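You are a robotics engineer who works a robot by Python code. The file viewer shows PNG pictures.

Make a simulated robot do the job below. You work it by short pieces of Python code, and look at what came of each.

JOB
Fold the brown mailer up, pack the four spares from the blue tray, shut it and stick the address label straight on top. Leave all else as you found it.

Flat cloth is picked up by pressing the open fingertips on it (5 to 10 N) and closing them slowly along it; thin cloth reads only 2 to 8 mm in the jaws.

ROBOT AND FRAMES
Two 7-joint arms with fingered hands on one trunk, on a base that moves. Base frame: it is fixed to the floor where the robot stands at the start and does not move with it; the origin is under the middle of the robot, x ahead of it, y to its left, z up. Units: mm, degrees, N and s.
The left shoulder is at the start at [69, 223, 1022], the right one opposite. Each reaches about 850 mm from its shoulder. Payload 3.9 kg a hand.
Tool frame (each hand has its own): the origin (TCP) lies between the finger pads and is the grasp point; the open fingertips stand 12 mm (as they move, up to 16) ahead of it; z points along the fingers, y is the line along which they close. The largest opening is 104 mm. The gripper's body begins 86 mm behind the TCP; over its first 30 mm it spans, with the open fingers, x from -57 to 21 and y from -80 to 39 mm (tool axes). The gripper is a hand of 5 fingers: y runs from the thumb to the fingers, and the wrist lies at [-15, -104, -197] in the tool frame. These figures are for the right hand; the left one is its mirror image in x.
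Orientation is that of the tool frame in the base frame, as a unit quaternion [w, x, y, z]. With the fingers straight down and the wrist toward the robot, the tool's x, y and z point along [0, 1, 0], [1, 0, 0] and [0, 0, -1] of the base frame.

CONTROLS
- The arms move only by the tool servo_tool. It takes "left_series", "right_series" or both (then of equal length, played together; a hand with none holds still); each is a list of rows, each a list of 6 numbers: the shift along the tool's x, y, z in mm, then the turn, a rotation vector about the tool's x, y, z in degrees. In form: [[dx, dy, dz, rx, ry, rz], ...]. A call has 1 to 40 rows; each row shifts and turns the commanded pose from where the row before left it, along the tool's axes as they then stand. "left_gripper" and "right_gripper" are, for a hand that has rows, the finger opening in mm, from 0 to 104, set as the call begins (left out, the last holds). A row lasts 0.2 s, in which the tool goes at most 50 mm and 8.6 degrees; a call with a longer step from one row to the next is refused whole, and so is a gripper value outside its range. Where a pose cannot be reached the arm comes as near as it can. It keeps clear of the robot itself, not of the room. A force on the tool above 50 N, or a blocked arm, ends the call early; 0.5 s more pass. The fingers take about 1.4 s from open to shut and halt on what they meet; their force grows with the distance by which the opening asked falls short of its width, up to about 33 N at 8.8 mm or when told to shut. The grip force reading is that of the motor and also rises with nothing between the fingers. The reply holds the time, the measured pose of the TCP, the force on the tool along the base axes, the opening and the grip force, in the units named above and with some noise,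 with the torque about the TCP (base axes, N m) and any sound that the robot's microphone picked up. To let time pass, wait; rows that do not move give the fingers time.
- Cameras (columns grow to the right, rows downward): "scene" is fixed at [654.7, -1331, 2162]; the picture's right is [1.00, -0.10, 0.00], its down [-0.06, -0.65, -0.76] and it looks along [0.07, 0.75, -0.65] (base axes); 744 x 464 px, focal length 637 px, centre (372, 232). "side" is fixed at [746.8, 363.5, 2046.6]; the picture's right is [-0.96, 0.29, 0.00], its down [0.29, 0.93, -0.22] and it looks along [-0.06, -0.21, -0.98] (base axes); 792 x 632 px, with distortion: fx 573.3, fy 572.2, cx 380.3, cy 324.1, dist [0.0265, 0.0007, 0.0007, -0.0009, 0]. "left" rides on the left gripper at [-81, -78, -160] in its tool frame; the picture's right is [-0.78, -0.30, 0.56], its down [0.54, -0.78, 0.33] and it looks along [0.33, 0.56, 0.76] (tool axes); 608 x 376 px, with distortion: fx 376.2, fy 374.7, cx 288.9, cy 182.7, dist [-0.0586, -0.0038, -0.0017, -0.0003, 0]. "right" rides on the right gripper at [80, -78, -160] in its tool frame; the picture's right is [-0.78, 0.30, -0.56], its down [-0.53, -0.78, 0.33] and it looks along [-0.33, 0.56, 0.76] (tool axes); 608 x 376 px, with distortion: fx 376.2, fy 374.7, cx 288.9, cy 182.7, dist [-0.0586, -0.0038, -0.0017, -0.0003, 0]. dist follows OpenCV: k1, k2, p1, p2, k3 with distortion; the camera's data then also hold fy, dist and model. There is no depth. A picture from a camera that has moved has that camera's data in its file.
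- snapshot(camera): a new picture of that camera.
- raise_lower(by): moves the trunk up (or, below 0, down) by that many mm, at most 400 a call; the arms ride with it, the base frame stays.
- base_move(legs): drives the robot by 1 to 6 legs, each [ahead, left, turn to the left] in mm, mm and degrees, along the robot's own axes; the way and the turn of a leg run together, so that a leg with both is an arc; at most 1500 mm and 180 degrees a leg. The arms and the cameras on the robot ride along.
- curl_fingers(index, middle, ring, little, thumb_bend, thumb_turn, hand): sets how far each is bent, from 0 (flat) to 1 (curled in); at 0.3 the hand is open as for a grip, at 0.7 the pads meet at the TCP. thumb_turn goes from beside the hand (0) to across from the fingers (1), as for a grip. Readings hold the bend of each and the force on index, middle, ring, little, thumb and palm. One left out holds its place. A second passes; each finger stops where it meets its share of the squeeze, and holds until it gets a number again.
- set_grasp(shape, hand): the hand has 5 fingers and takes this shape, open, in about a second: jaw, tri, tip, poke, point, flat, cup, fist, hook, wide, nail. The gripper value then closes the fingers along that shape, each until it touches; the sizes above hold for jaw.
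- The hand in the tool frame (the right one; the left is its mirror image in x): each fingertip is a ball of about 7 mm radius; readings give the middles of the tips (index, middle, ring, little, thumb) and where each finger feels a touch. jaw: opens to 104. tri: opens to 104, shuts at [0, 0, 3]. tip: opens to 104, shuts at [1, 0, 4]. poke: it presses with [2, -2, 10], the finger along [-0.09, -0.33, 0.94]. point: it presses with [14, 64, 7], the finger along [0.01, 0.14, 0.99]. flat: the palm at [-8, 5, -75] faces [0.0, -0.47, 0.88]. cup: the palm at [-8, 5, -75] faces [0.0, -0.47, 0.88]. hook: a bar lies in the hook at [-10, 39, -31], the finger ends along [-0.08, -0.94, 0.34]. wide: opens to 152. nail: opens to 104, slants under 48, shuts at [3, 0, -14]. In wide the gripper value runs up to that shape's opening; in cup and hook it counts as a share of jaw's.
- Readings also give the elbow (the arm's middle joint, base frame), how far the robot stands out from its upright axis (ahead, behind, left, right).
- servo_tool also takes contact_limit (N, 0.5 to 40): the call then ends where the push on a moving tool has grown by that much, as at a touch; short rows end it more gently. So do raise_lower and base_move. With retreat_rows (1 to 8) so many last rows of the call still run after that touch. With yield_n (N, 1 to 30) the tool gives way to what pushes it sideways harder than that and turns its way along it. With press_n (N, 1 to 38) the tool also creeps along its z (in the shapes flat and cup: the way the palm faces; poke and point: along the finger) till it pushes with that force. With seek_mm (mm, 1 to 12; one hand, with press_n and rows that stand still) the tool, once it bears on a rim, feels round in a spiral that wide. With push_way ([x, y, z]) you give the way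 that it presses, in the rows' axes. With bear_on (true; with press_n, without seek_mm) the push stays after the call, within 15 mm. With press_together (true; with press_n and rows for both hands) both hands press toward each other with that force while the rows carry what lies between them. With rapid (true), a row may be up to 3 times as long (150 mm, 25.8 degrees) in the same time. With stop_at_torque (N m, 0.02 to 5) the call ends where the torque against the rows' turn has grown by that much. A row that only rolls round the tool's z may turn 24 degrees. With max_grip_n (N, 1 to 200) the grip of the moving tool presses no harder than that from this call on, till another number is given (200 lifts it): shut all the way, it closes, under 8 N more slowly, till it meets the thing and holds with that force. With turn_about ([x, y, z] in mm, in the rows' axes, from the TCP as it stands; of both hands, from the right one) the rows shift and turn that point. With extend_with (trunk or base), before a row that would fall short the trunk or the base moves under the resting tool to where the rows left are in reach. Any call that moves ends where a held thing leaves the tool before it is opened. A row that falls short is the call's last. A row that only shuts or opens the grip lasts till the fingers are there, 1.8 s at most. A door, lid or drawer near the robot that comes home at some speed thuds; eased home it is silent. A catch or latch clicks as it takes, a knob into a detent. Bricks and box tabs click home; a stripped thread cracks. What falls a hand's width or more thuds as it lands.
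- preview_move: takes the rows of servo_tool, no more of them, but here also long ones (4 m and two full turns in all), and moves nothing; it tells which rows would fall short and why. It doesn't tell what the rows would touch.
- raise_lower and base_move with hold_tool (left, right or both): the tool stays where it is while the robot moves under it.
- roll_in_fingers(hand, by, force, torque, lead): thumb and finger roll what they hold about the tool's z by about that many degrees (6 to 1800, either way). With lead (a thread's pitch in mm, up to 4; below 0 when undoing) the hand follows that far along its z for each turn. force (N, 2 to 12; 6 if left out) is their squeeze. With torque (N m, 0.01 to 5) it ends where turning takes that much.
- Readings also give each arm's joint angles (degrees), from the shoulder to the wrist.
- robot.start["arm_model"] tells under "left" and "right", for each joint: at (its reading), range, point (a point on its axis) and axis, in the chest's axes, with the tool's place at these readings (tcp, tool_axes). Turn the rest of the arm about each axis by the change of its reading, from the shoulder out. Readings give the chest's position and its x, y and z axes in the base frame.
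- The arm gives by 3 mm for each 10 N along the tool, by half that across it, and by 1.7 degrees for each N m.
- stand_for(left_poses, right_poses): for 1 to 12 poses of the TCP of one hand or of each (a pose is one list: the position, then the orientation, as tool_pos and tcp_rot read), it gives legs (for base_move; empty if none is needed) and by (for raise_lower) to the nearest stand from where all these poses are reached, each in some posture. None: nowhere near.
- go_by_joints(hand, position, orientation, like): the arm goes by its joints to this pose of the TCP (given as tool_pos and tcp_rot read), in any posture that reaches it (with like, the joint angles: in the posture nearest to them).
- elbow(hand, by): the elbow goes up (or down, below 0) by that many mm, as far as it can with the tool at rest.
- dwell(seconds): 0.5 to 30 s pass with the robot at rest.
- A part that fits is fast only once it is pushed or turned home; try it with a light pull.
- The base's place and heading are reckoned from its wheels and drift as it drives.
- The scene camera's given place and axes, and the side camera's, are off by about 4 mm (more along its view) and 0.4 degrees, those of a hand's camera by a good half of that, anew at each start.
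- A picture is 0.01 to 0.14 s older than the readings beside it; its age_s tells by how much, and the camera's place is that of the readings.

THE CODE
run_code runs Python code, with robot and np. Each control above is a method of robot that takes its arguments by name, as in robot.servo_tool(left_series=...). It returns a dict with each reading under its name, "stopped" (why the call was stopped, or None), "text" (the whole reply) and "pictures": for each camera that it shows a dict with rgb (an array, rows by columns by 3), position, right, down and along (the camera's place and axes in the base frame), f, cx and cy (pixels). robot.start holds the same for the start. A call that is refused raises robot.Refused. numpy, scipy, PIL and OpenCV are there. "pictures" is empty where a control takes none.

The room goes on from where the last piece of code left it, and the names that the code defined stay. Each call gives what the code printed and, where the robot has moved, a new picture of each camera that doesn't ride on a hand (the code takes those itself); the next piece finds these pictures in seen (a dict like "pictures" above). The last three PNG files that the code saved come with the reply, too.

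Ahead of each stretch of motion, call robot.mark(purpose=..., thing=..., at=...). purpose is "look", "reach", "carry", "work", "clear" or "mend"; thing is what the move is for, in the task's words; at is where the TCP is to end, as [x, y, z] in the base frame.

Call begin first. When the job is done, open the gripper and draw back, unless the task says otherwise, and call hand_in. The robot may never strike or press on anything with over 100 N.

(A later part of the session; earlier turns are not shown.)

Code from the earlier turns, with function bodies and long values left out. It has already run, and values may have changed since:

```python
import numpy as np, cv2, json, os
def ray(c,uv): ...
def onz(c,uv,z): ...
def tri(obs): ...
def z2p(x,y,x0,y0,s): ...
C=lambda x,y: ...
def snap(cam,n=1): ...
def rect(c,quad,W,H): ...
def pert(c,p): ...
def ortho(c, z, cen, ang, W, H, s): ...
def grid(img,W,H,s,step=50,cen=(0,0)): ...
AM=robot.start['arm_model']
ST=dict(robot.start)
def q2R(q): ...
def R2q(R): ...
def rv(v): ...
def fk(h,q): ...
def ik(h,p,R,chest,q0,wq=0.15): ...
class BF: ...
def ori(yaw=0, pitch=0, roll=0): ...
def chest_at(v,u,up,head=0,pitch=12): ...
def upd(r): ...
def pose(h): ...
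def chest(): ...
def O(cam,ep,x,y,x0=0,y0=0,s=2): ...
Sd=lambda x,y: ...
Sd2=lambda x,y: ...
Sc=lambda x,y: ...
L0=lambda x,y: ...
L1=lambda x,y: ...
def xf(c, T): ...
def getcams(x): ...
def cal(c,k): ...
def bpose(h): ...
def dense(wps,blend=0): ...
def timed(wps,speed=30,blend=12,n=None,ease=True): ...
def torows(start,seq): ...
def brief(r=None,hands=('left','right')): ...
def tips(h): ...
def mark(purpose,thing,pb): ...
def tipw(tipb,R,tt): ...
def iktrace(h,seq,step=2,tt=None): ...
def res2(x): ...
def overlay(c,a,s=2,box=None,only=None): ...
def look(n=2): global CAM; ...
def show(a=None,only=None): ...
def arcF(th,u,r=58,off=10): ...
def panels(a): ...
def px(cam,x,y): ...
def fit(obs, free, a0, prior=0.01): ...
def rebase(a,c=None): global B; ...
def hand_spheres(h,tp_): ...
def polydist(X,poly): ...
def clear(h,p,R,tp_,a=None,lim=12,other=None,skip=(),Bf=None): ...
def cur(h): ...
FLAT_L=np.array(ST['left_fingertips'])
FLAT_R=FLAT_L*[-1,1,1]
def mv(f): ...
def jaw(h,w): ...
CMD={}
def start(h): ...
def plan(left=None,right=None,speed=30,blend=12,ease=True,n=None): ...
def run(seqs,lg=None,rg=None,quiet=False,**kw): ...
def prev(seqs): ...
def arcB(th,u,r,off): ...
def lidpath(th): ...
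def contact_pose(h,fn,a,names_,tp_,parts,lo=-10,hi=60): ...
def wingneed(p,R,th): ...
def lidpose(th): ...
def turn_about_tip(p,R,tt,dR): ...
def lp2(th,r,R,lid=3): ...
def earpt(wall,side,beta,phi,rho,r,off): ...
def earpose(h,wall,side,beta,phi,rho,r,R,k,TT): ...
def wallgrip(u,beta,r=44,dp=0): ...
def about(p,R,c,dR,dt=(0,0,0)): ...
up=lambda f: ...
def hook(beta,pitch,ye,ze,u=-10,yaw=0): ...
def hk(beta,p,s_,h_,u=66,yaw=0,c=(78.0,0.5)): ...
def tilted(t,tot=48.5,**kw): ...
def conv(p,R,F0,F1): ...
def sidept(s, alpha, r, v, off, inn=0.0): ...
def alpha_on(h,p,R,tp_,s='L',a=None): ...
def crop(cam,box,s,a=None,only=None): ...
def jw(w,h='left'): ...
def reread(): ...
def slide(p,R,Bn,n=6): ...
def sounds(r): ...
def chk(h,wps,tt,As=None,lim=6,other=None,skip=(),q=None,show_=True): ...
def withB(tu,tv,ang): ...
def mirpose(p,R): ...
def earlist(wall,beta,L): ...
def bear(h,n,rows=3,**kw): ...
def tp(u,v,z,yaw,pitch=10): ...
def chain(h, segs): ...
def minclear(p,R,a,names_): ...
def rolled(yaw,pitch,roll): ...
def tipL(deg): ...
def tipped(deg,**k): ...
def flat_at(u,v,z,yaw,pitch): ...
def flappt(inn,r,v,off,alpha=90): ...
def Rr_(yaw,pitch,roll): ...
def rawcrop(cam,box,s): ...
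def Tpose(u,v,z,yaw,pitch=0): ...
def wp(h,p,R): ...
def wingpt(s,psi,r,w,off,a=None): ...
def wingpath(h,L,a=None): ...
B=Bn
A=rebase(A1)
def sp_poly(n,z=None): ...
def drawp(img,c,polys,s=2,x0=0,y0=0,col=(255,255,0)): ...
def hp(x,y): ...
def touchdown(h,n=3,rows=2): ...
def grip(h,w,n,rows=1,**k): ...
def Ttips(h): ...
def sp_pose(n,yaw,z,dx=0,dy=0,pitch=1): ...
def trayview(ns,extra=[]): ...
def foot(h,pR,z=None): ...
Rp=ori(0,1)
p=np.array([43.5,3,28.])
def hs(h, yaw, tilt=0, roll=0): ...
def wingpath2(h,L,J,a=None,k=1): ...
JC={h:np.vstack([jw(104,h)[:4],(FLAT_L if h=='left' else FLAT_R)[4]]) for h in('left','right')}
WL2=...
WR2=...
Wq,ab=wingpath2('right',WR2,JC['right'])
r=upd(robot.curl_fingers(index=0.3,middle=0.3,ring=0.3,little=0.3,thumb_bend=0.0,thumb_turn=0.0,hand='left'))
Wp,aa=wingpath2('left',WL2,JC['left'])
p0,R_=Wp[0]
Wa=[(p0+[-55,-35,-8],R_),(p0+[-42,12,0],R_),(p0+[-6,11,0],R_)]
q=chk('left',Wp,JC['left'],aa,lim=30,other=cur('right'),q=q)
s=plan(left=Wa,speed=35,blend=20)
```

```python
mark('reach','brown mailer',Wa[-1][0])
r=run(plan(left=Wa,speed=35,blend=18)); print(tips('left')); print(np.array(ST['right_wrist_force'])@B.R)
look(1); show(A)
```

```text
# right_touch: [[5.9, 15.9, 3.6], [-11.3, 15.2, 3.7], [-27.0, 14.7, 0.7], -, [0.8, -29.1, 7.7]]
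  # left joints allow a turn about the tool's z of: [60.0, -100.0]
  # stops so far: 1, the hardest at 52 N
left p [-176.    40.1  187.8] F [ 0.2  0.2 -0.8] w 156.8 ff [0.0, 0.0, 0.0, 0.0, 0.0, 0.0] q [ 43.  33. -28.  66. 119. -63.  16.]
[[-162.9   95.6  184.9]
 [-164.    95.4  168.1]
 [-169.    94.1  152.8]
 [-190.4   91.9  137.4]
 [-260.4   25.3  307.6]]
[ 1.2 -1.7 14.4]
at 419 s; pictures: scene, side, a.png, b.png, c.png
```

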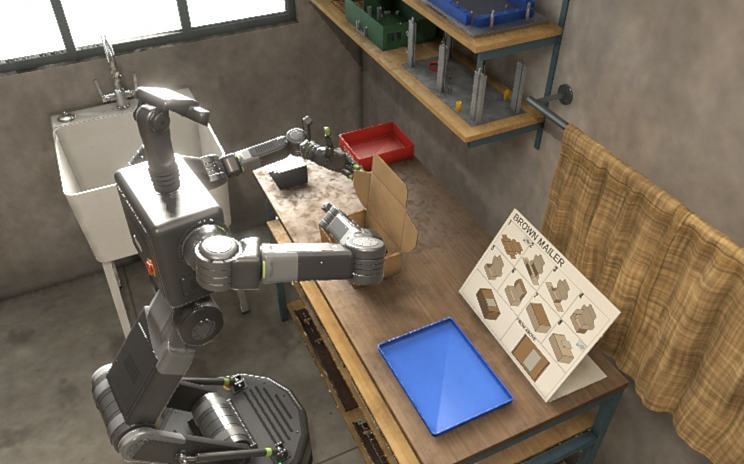

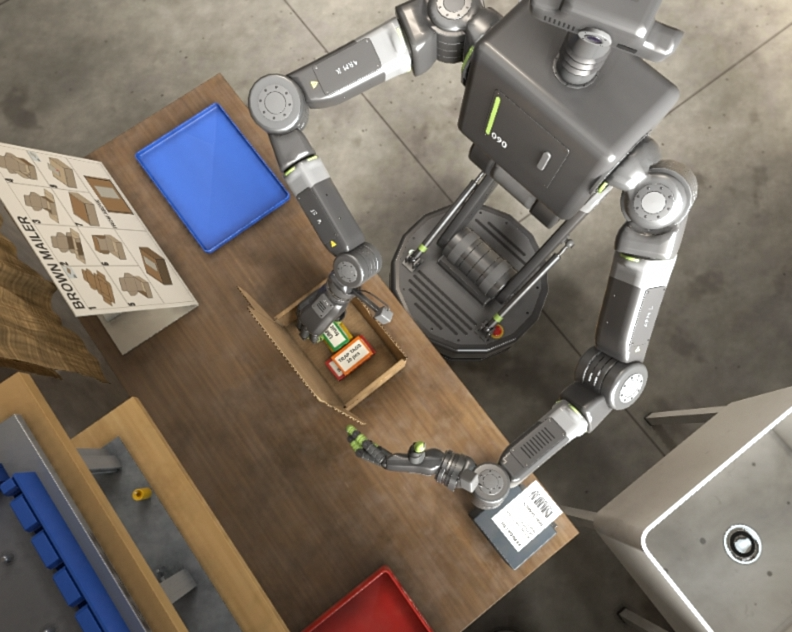

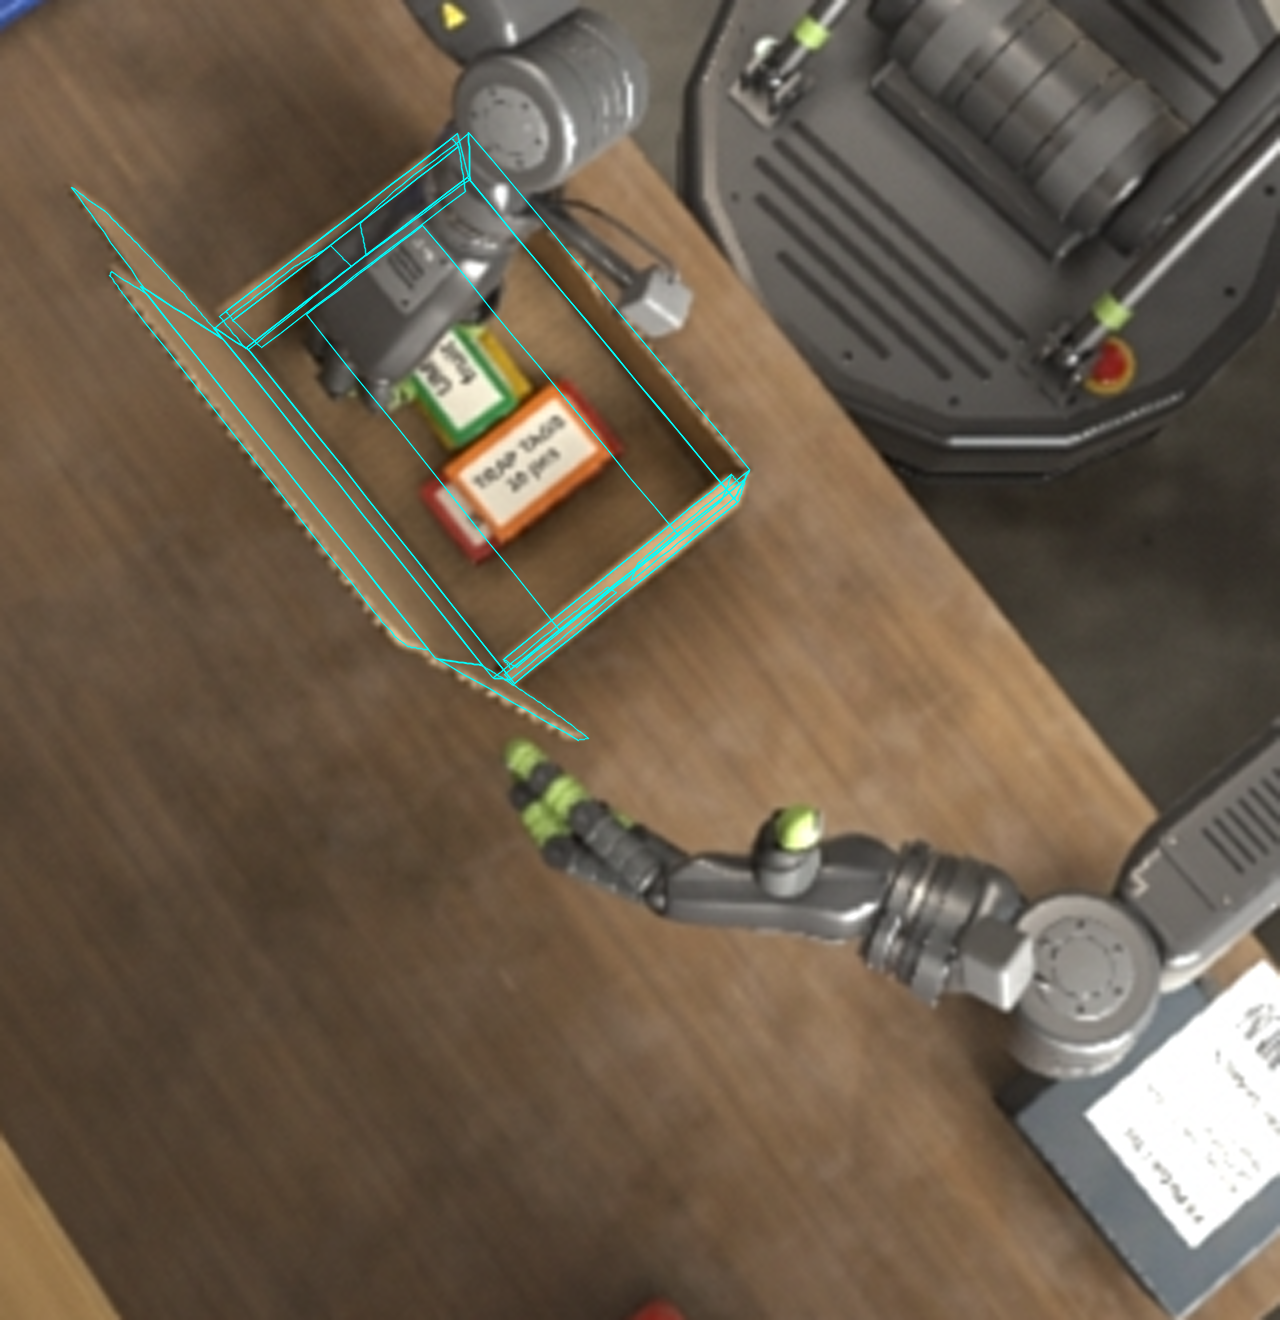

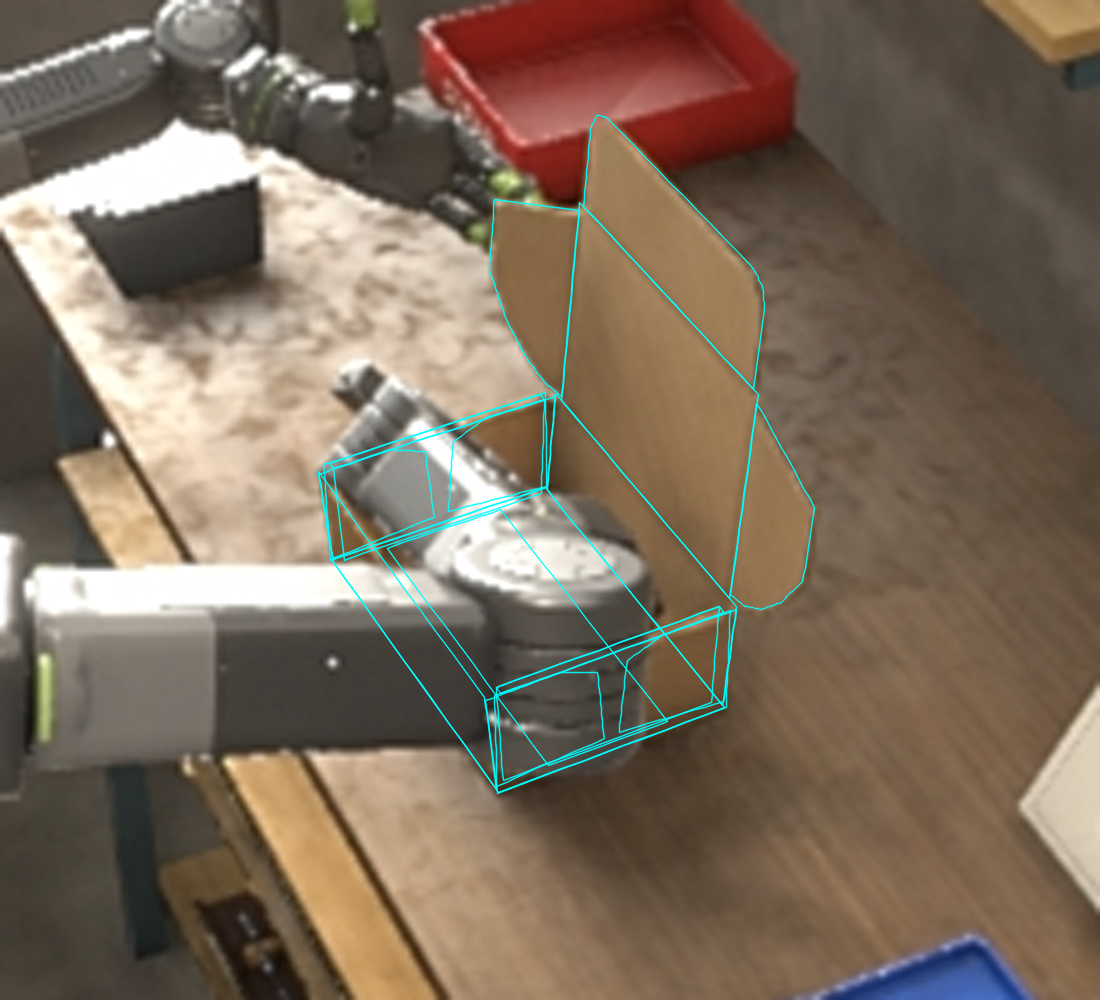

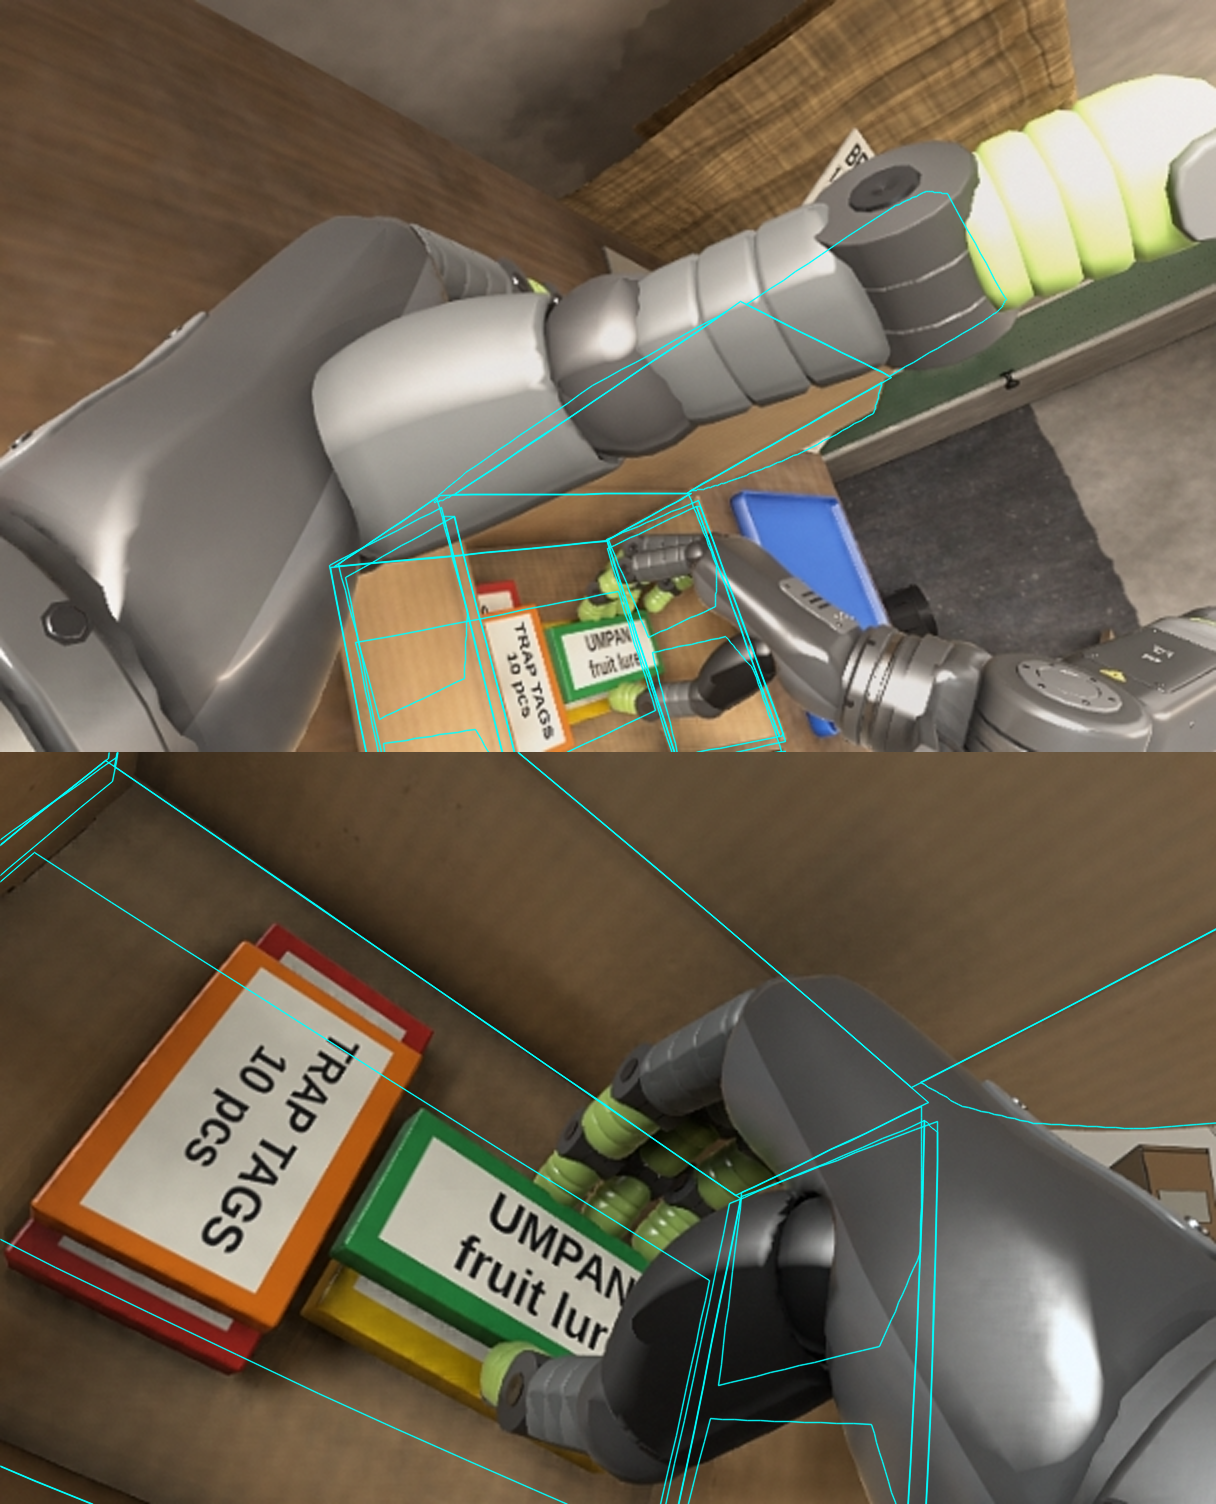

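```python
WL2=[(20,52,10,0,92,50),(40,57,10,0,92,51),(60,63,10,0,92,52),(80,68,10,0,92,53),(100,73,10,0,92,53),(120,77,10,0,92,53),(140,80,10,0,92,53),(155,82,10,0,92,53),(170,84,10,0,92,53)]
Wp,aa=wingpath2('left',WL2,JC['left'])
mark('work','brown mailer',Wp[-1][0])
r=run(plan(left=Wp[:7],speed=15,blend=8)); sounds(r); print(tips('left')); print(np.array(ST['right_wrist_force'])@B.R)
look(1); show({**A,'wingL':140})
```

```text
20 off 10.5
40 off 10.5
60 off 10.0
80 off 10.0
100 off 9.5
120 off 9.0
140 off 9.0
155 off 9.0
170 off 8.5
  # left_touch: [-, [5.8, 55.8, 13.4], -, -, -]
  # right_touch: [[6.0, 16.5, 3.6], [-10.1, 15.1, 4.1], [-26.7, 15.4, 0.1], -, [2.0, -28.9, 6.8]]
  # left joints allow a turn about the tool's z of: [360.0, -170.0]
  # stops so far: 1, the hardest at 52 N
left p [-57.9  -4.8 193.3] F [-1.2 -0.4  0.6] w 157.6 ff [0.0, 1.0, 0.0, 0.0, 0.1, 0.0] q [ 22.  30. -31. 112.  41. -31.  92.]
[[ -73.3   51.3  189.6]
 [ -69.8   44.5  175.2]
 [ -77.6   45.6  157.8]
 [ -95.4   33.3  142.5]
 [-125.   -56.7  313.8]]
[ 2.5 -0.6 13.6]
at 422 s; pictures: scene, side, a.png, b.png, c.png
```

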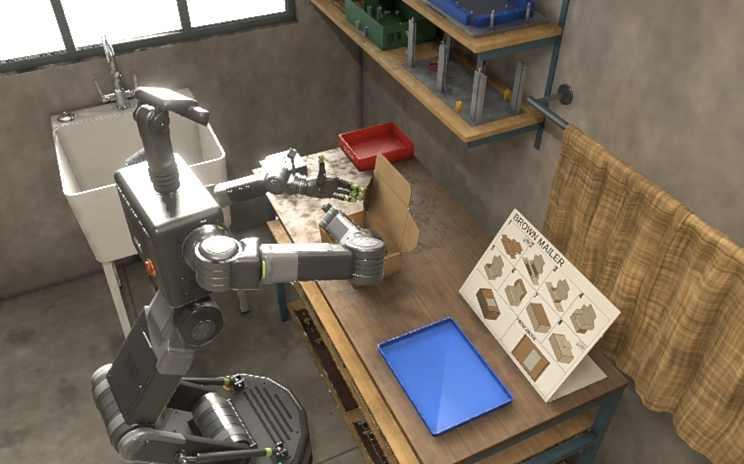

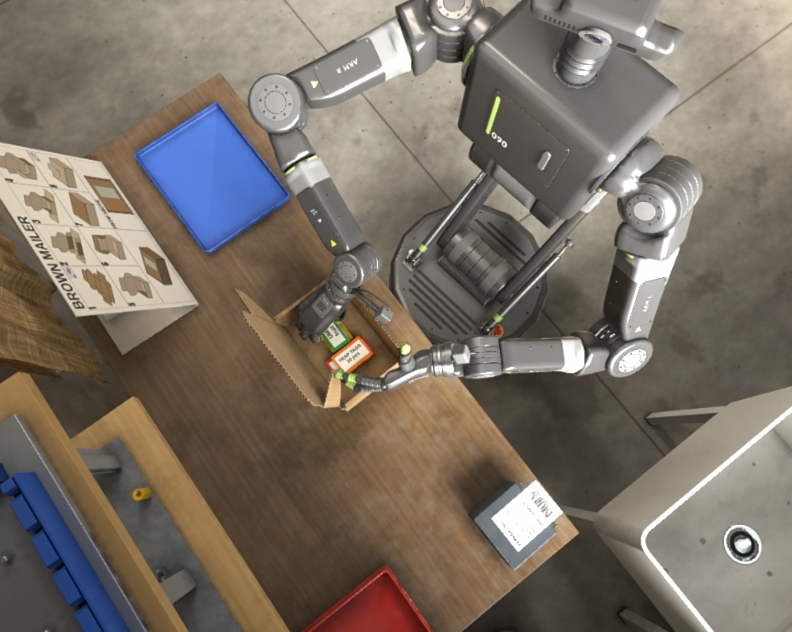

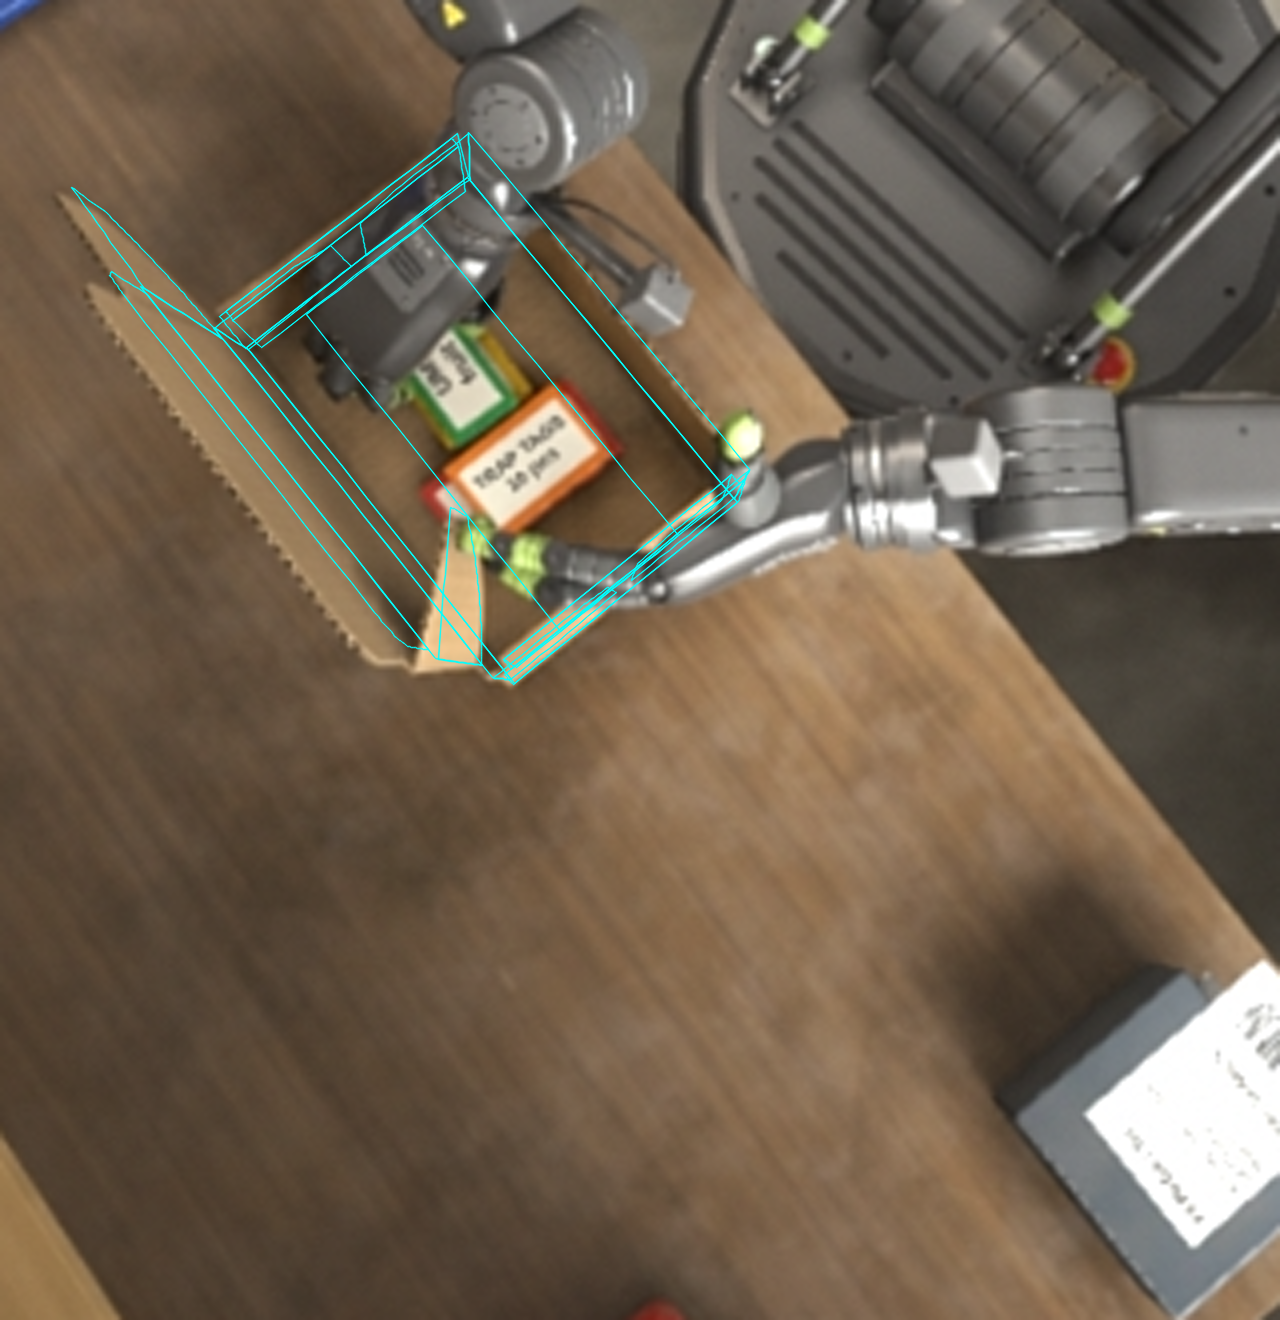

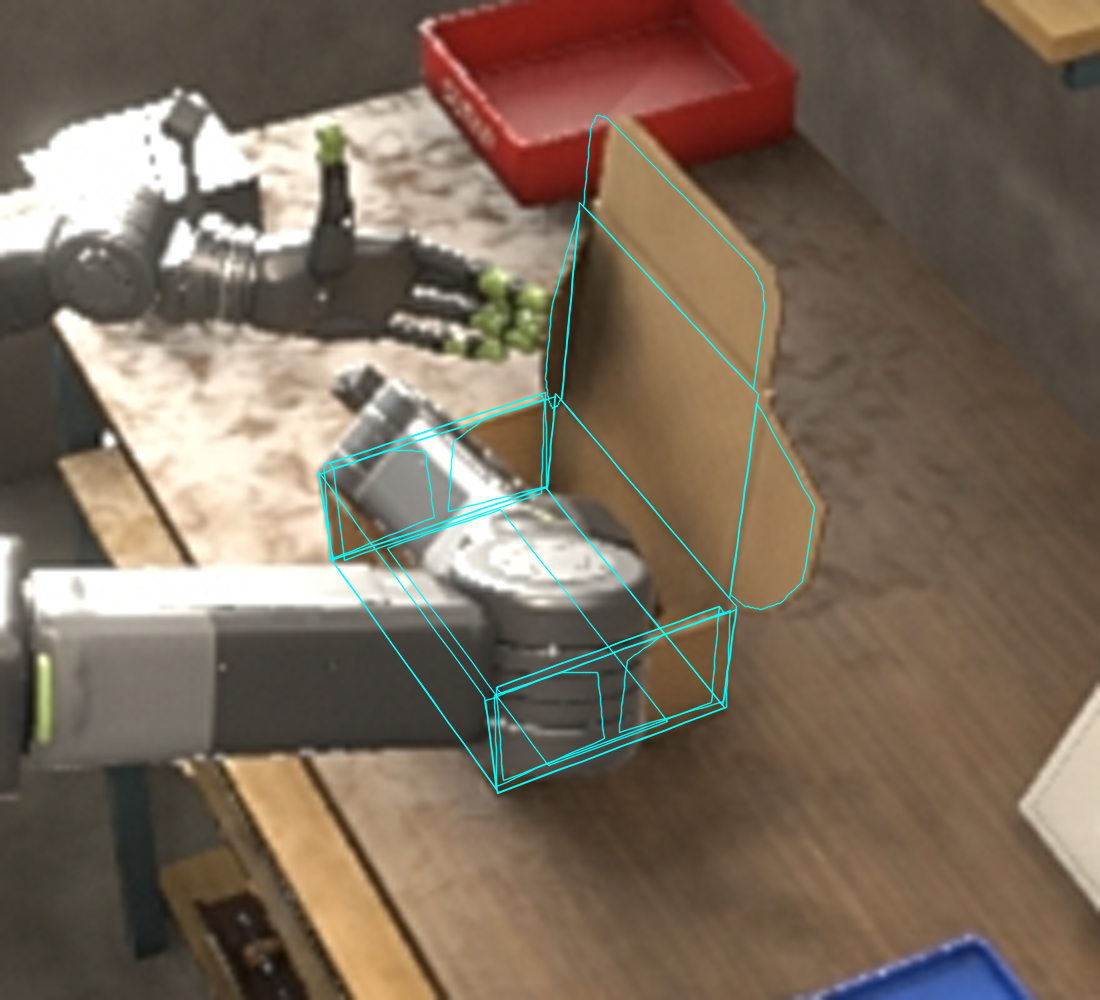

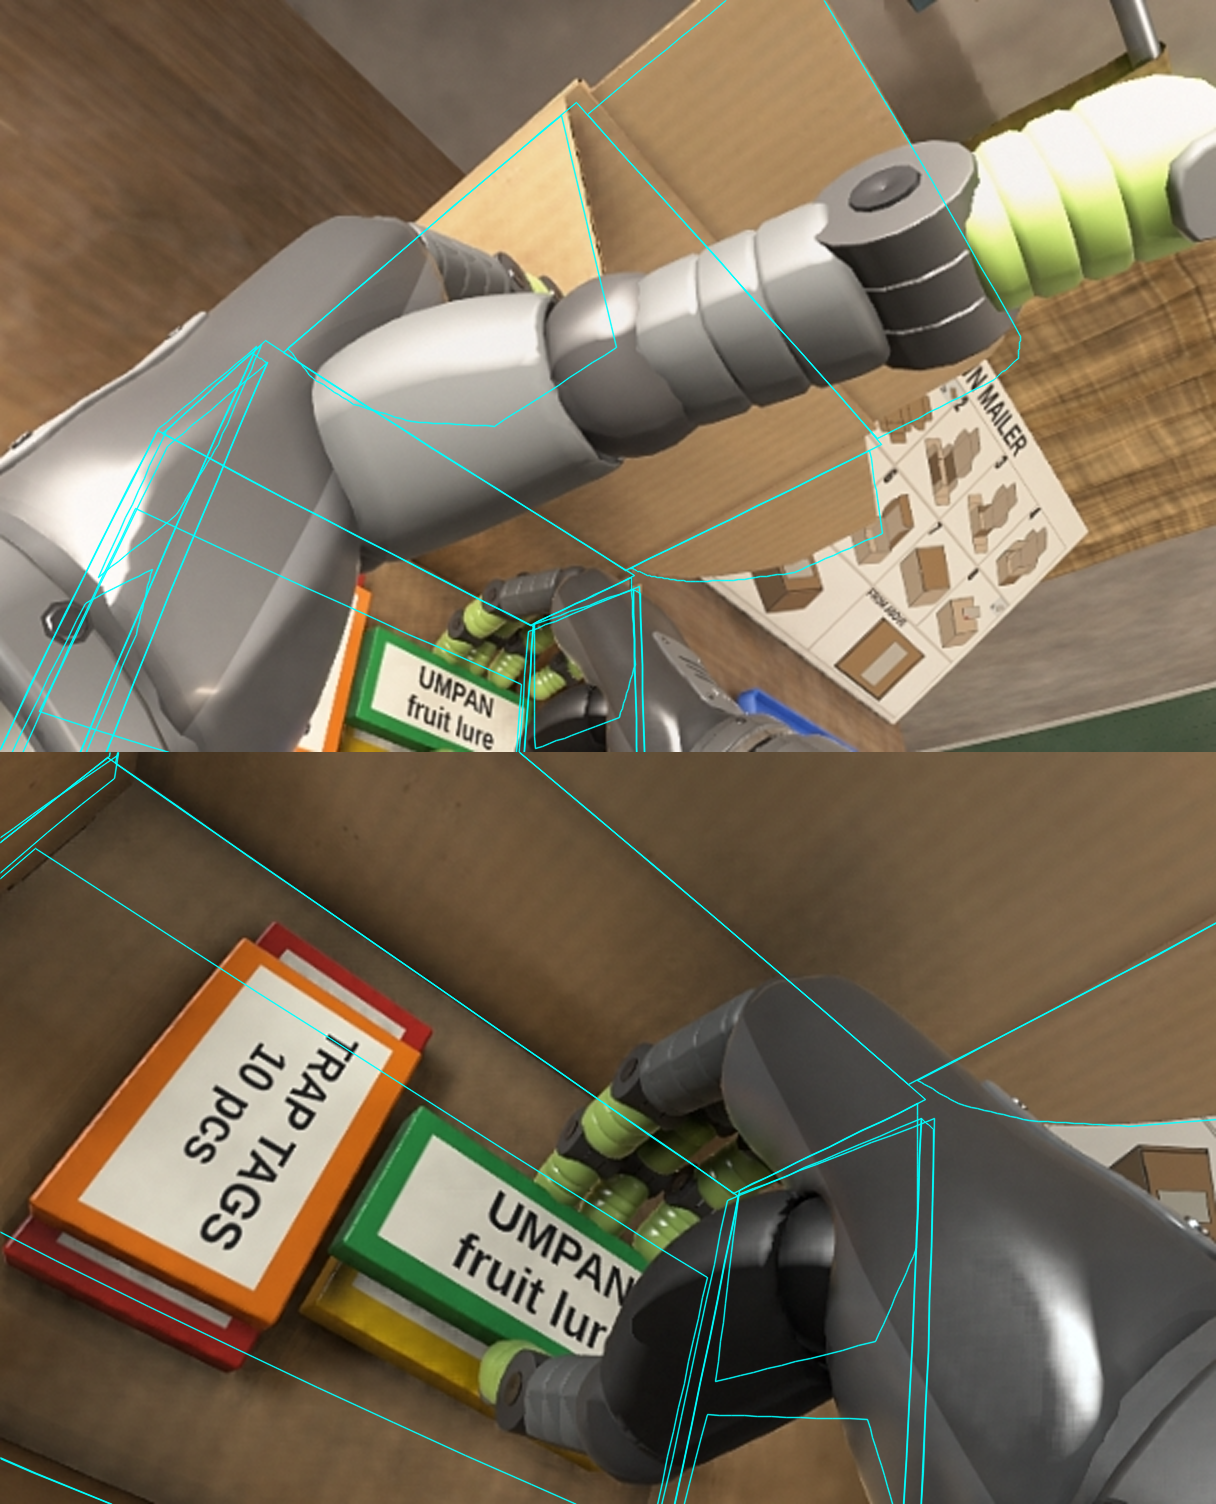

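```python
obs=[('side','lid',3,415,673),('side','wingR',5,58,195),('side','tuck',(4,5),230,478),('left','lid',3,580,80),('scene','lid',3,597,203),('scene','lid',2,773,392),('left','wingL',(5,6),585,200),('left','wingL',(5,6),601,272),('side','wingL',(5,6),432,600)]
try: A1=fit(obs,['lid','wingL'],{**A,'wingL':132,'lid':-5})
except Exception as e: print(e)
show(A1)
```

```text
{'front': 85.5, 'du': 0.0, 'dv': 0.0, 'yaw': 0.0, 'back': 84.9, 'lid': -3.8, 'frontL': 90, 'frontR': 90, 'rx': 0, 'dz': 0, 'wingL': 136.1, 'backL': 90, 'ry': -0.2, 'sideL': 90, 'sideR': 90, 'inL': 180, 'spL': 0, 'wingR': 0, 'backR': 90, 'inR': 180, 'spR': 0}
res [0.7 0.7 1.4 5.8 1.1 0.3 0.6 0.4 0.1]
at 422 s; pictures: a.png, b.png, c.png
```

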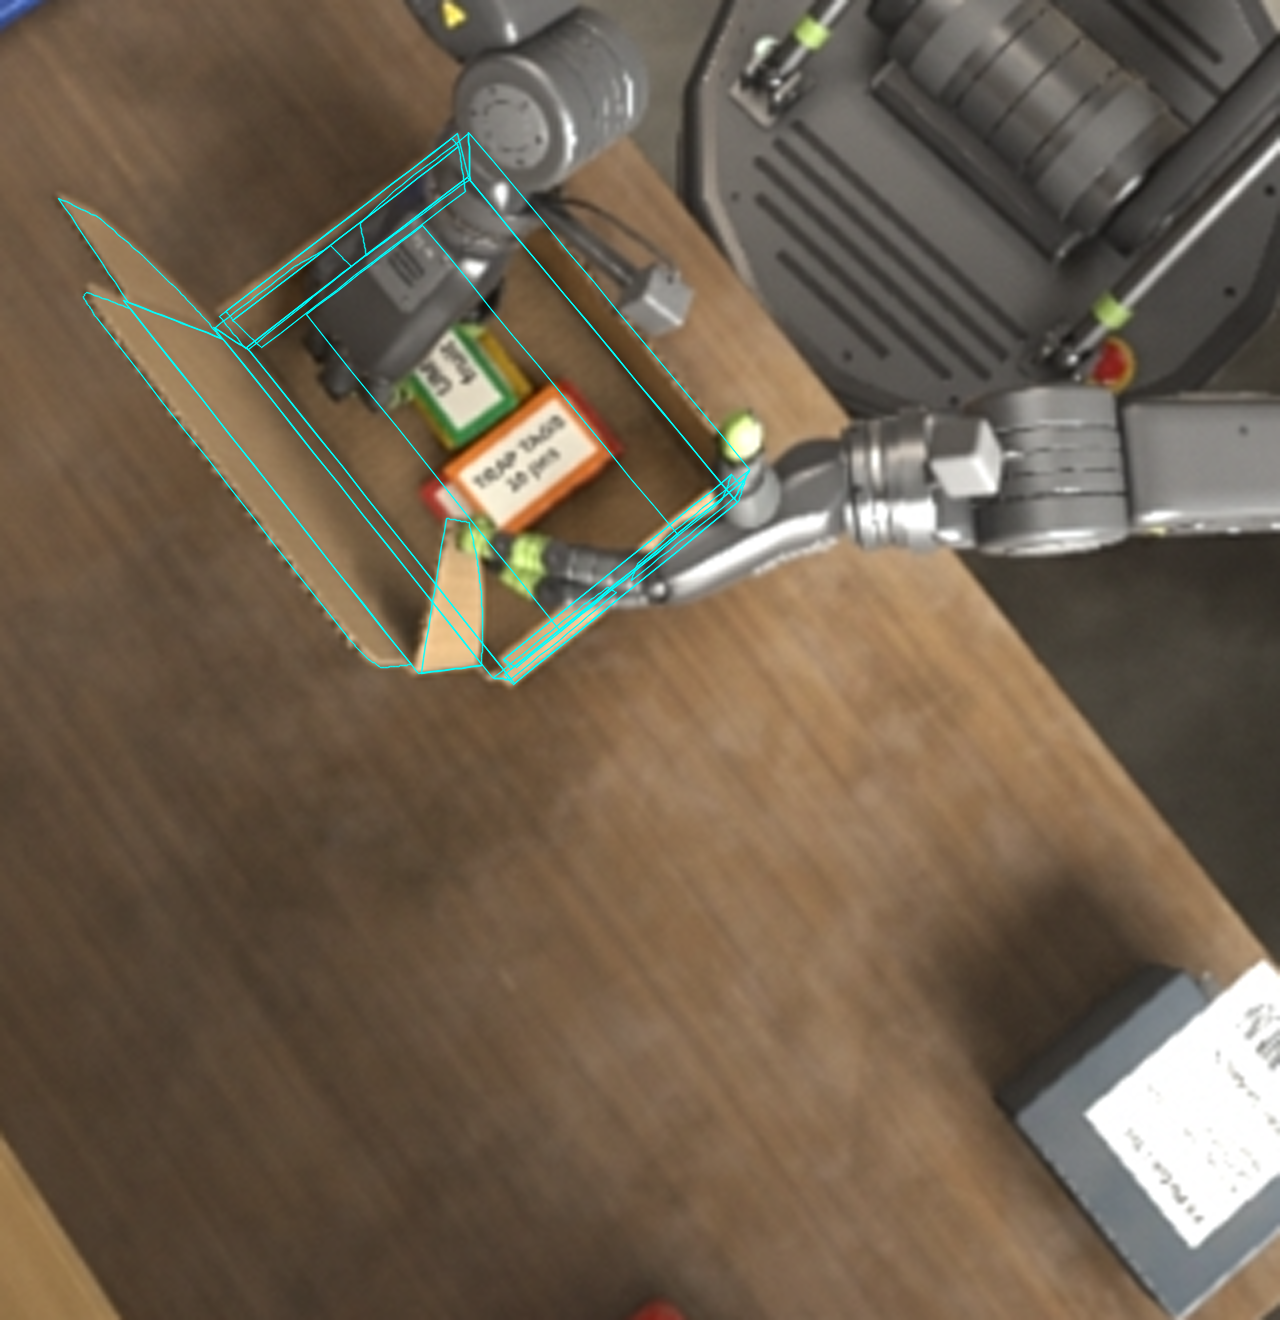

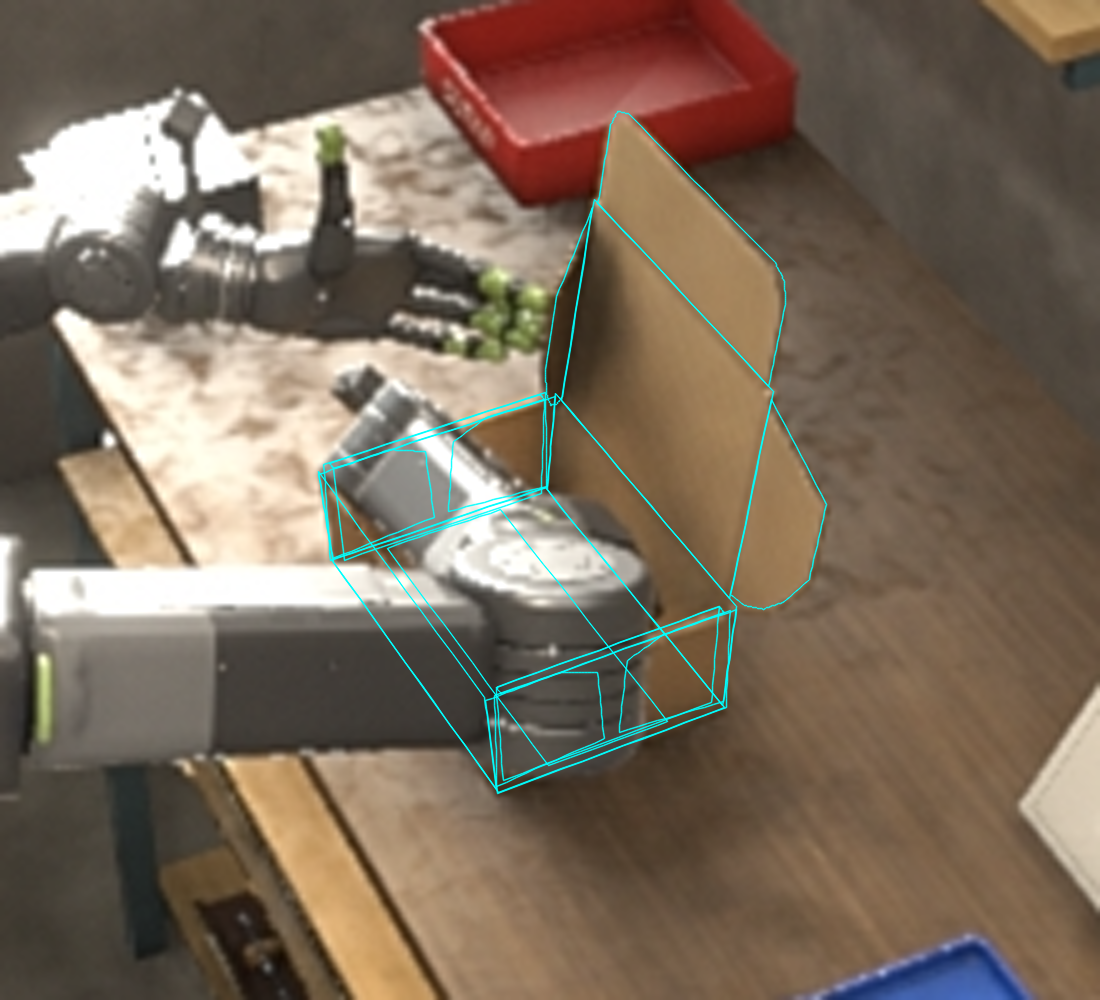

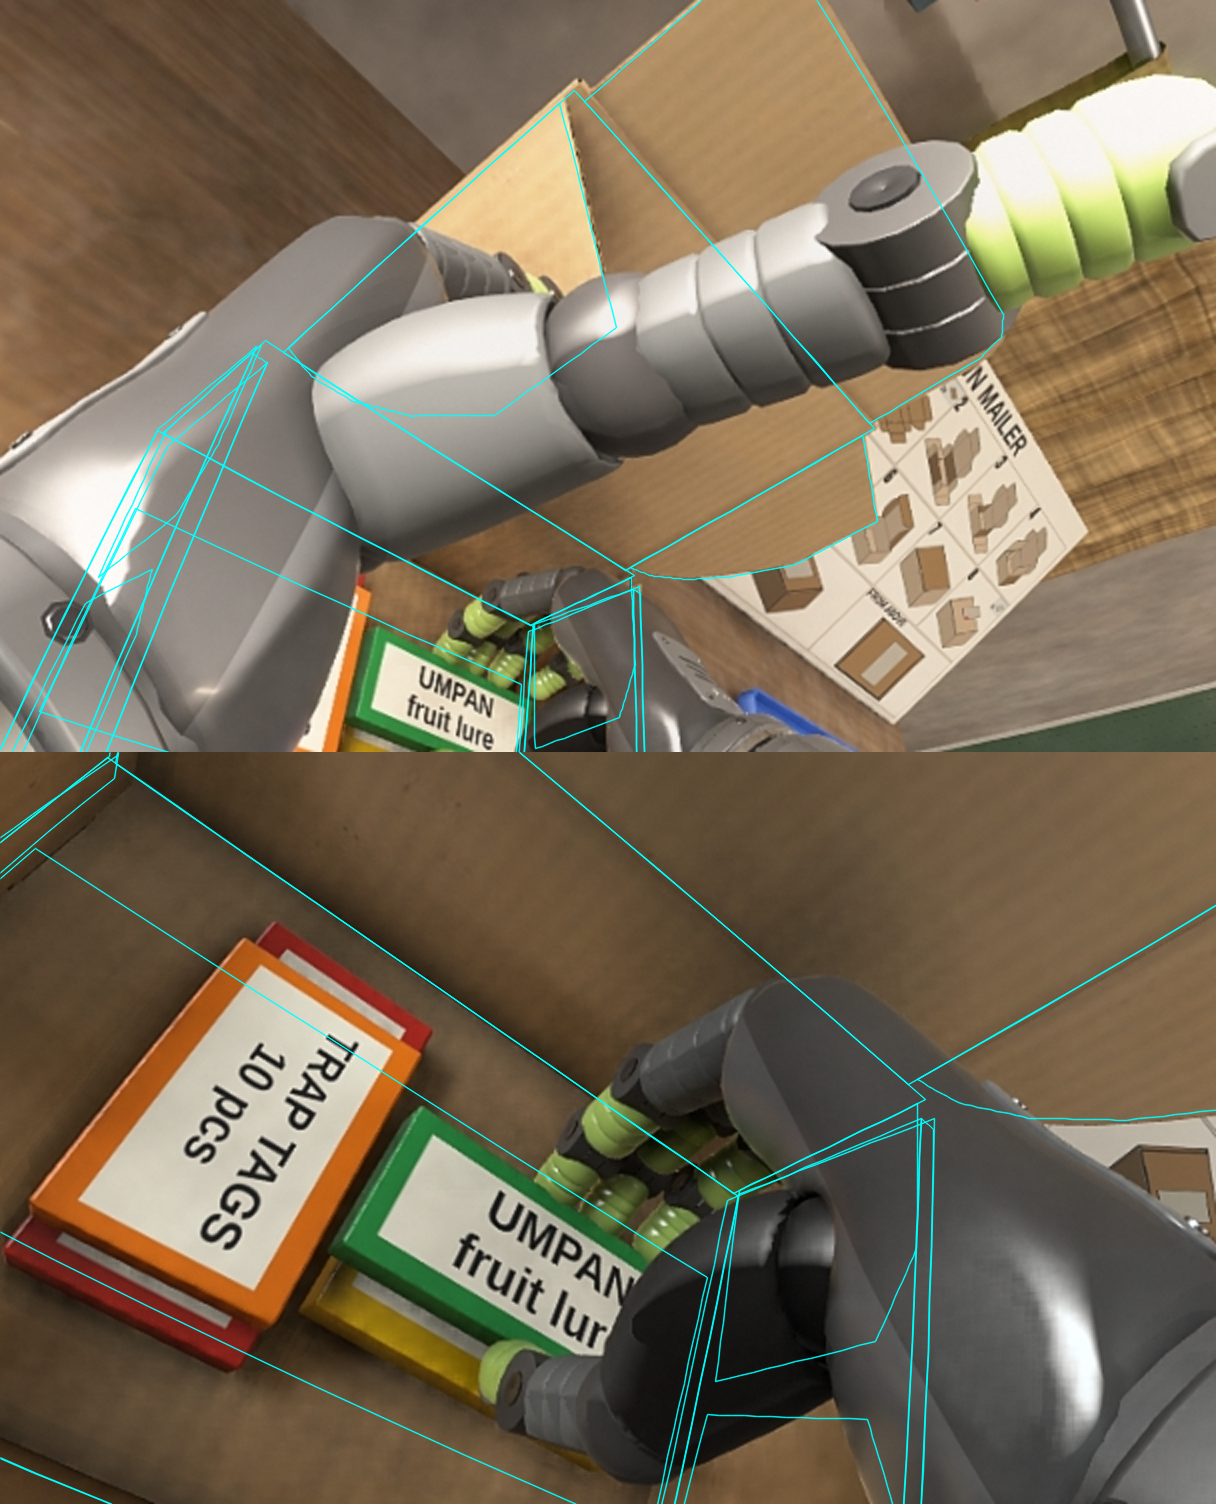

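```python
Wp2,aa2=wingpath2('left',[(152,82,10,0,92,52),(171,84,10,0,92,51)],JC['left'],a={**A,'lid':-6})
q=chk('left',Wp2,JC['left'],aa2,lim=30,other=cur('right'))
mark('work','brown mailer',Wp2[-1][0])
r=run(plan(left=Wp2,speed=10,blend=8)); sounds(r); print(tips('left')); print(np.array(ST['right_wrist_force'])@B.R)
look(1); show(aa2[-1])
```

```text
152 off 9.0
171 off 9.0
0 [-48  16 193] q [ 22  24 -29 108  39 -32  90] err 0 0 elb [-333 -401  106] {'middle_tip/wingL': 0, 'ring_tip/wingL': 2, 'index_tip/wingL': 2, 'middle/wingL': 12, 'ring/wingL': 17, 'index/wingL': 17}
1 [-39  31 191] q [ 23  20 -28 106  34 -33  90] err 0 0 elb [-309 -392   99] {'middle_tip/wingL': 0, 'ring_tip/wingL': 1, 'index_tip/wingL': 2, 'middle/wingL': 6, 'middle_tip/lid': 8, 'ring_tip/lid': 9}
  # left_touch: [-, [8.7, 57.7, 9.7], [31.2, 64.0, 6.1], -, -]
  # right_touch: [[5.6, 16.6, 4.1], [-9.8, 15.2, 3.7], [-27.0, 15.0, -0.7], -, [2.5, -29.5, 6.4]]
  # left joints allow a turn about the tool's z of: [360.0, -140.0]
  # stops so far: 1, the hardest at 52 N
left p [-37.9  31.6 189.7] F [-1.  -0.4 -0.5] w 156.9 ff [0.1, 0.6, 0.7, 0.0, 0.0, 0.0] q [ 24.  21. -30. 106.  32. -33.  94.]
[[ -56.7   86.1  187. ]
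 [ -54.    83.2  172.6]
 [ -61.1   80.6  154.3]
 [ -78.    67.1  139. ]
 [-101.1  -24.9  310.3]]
[ 1.   0.6 12.9]
at 424 s; pictures: scene, side, a.png, b.png, c.png
```

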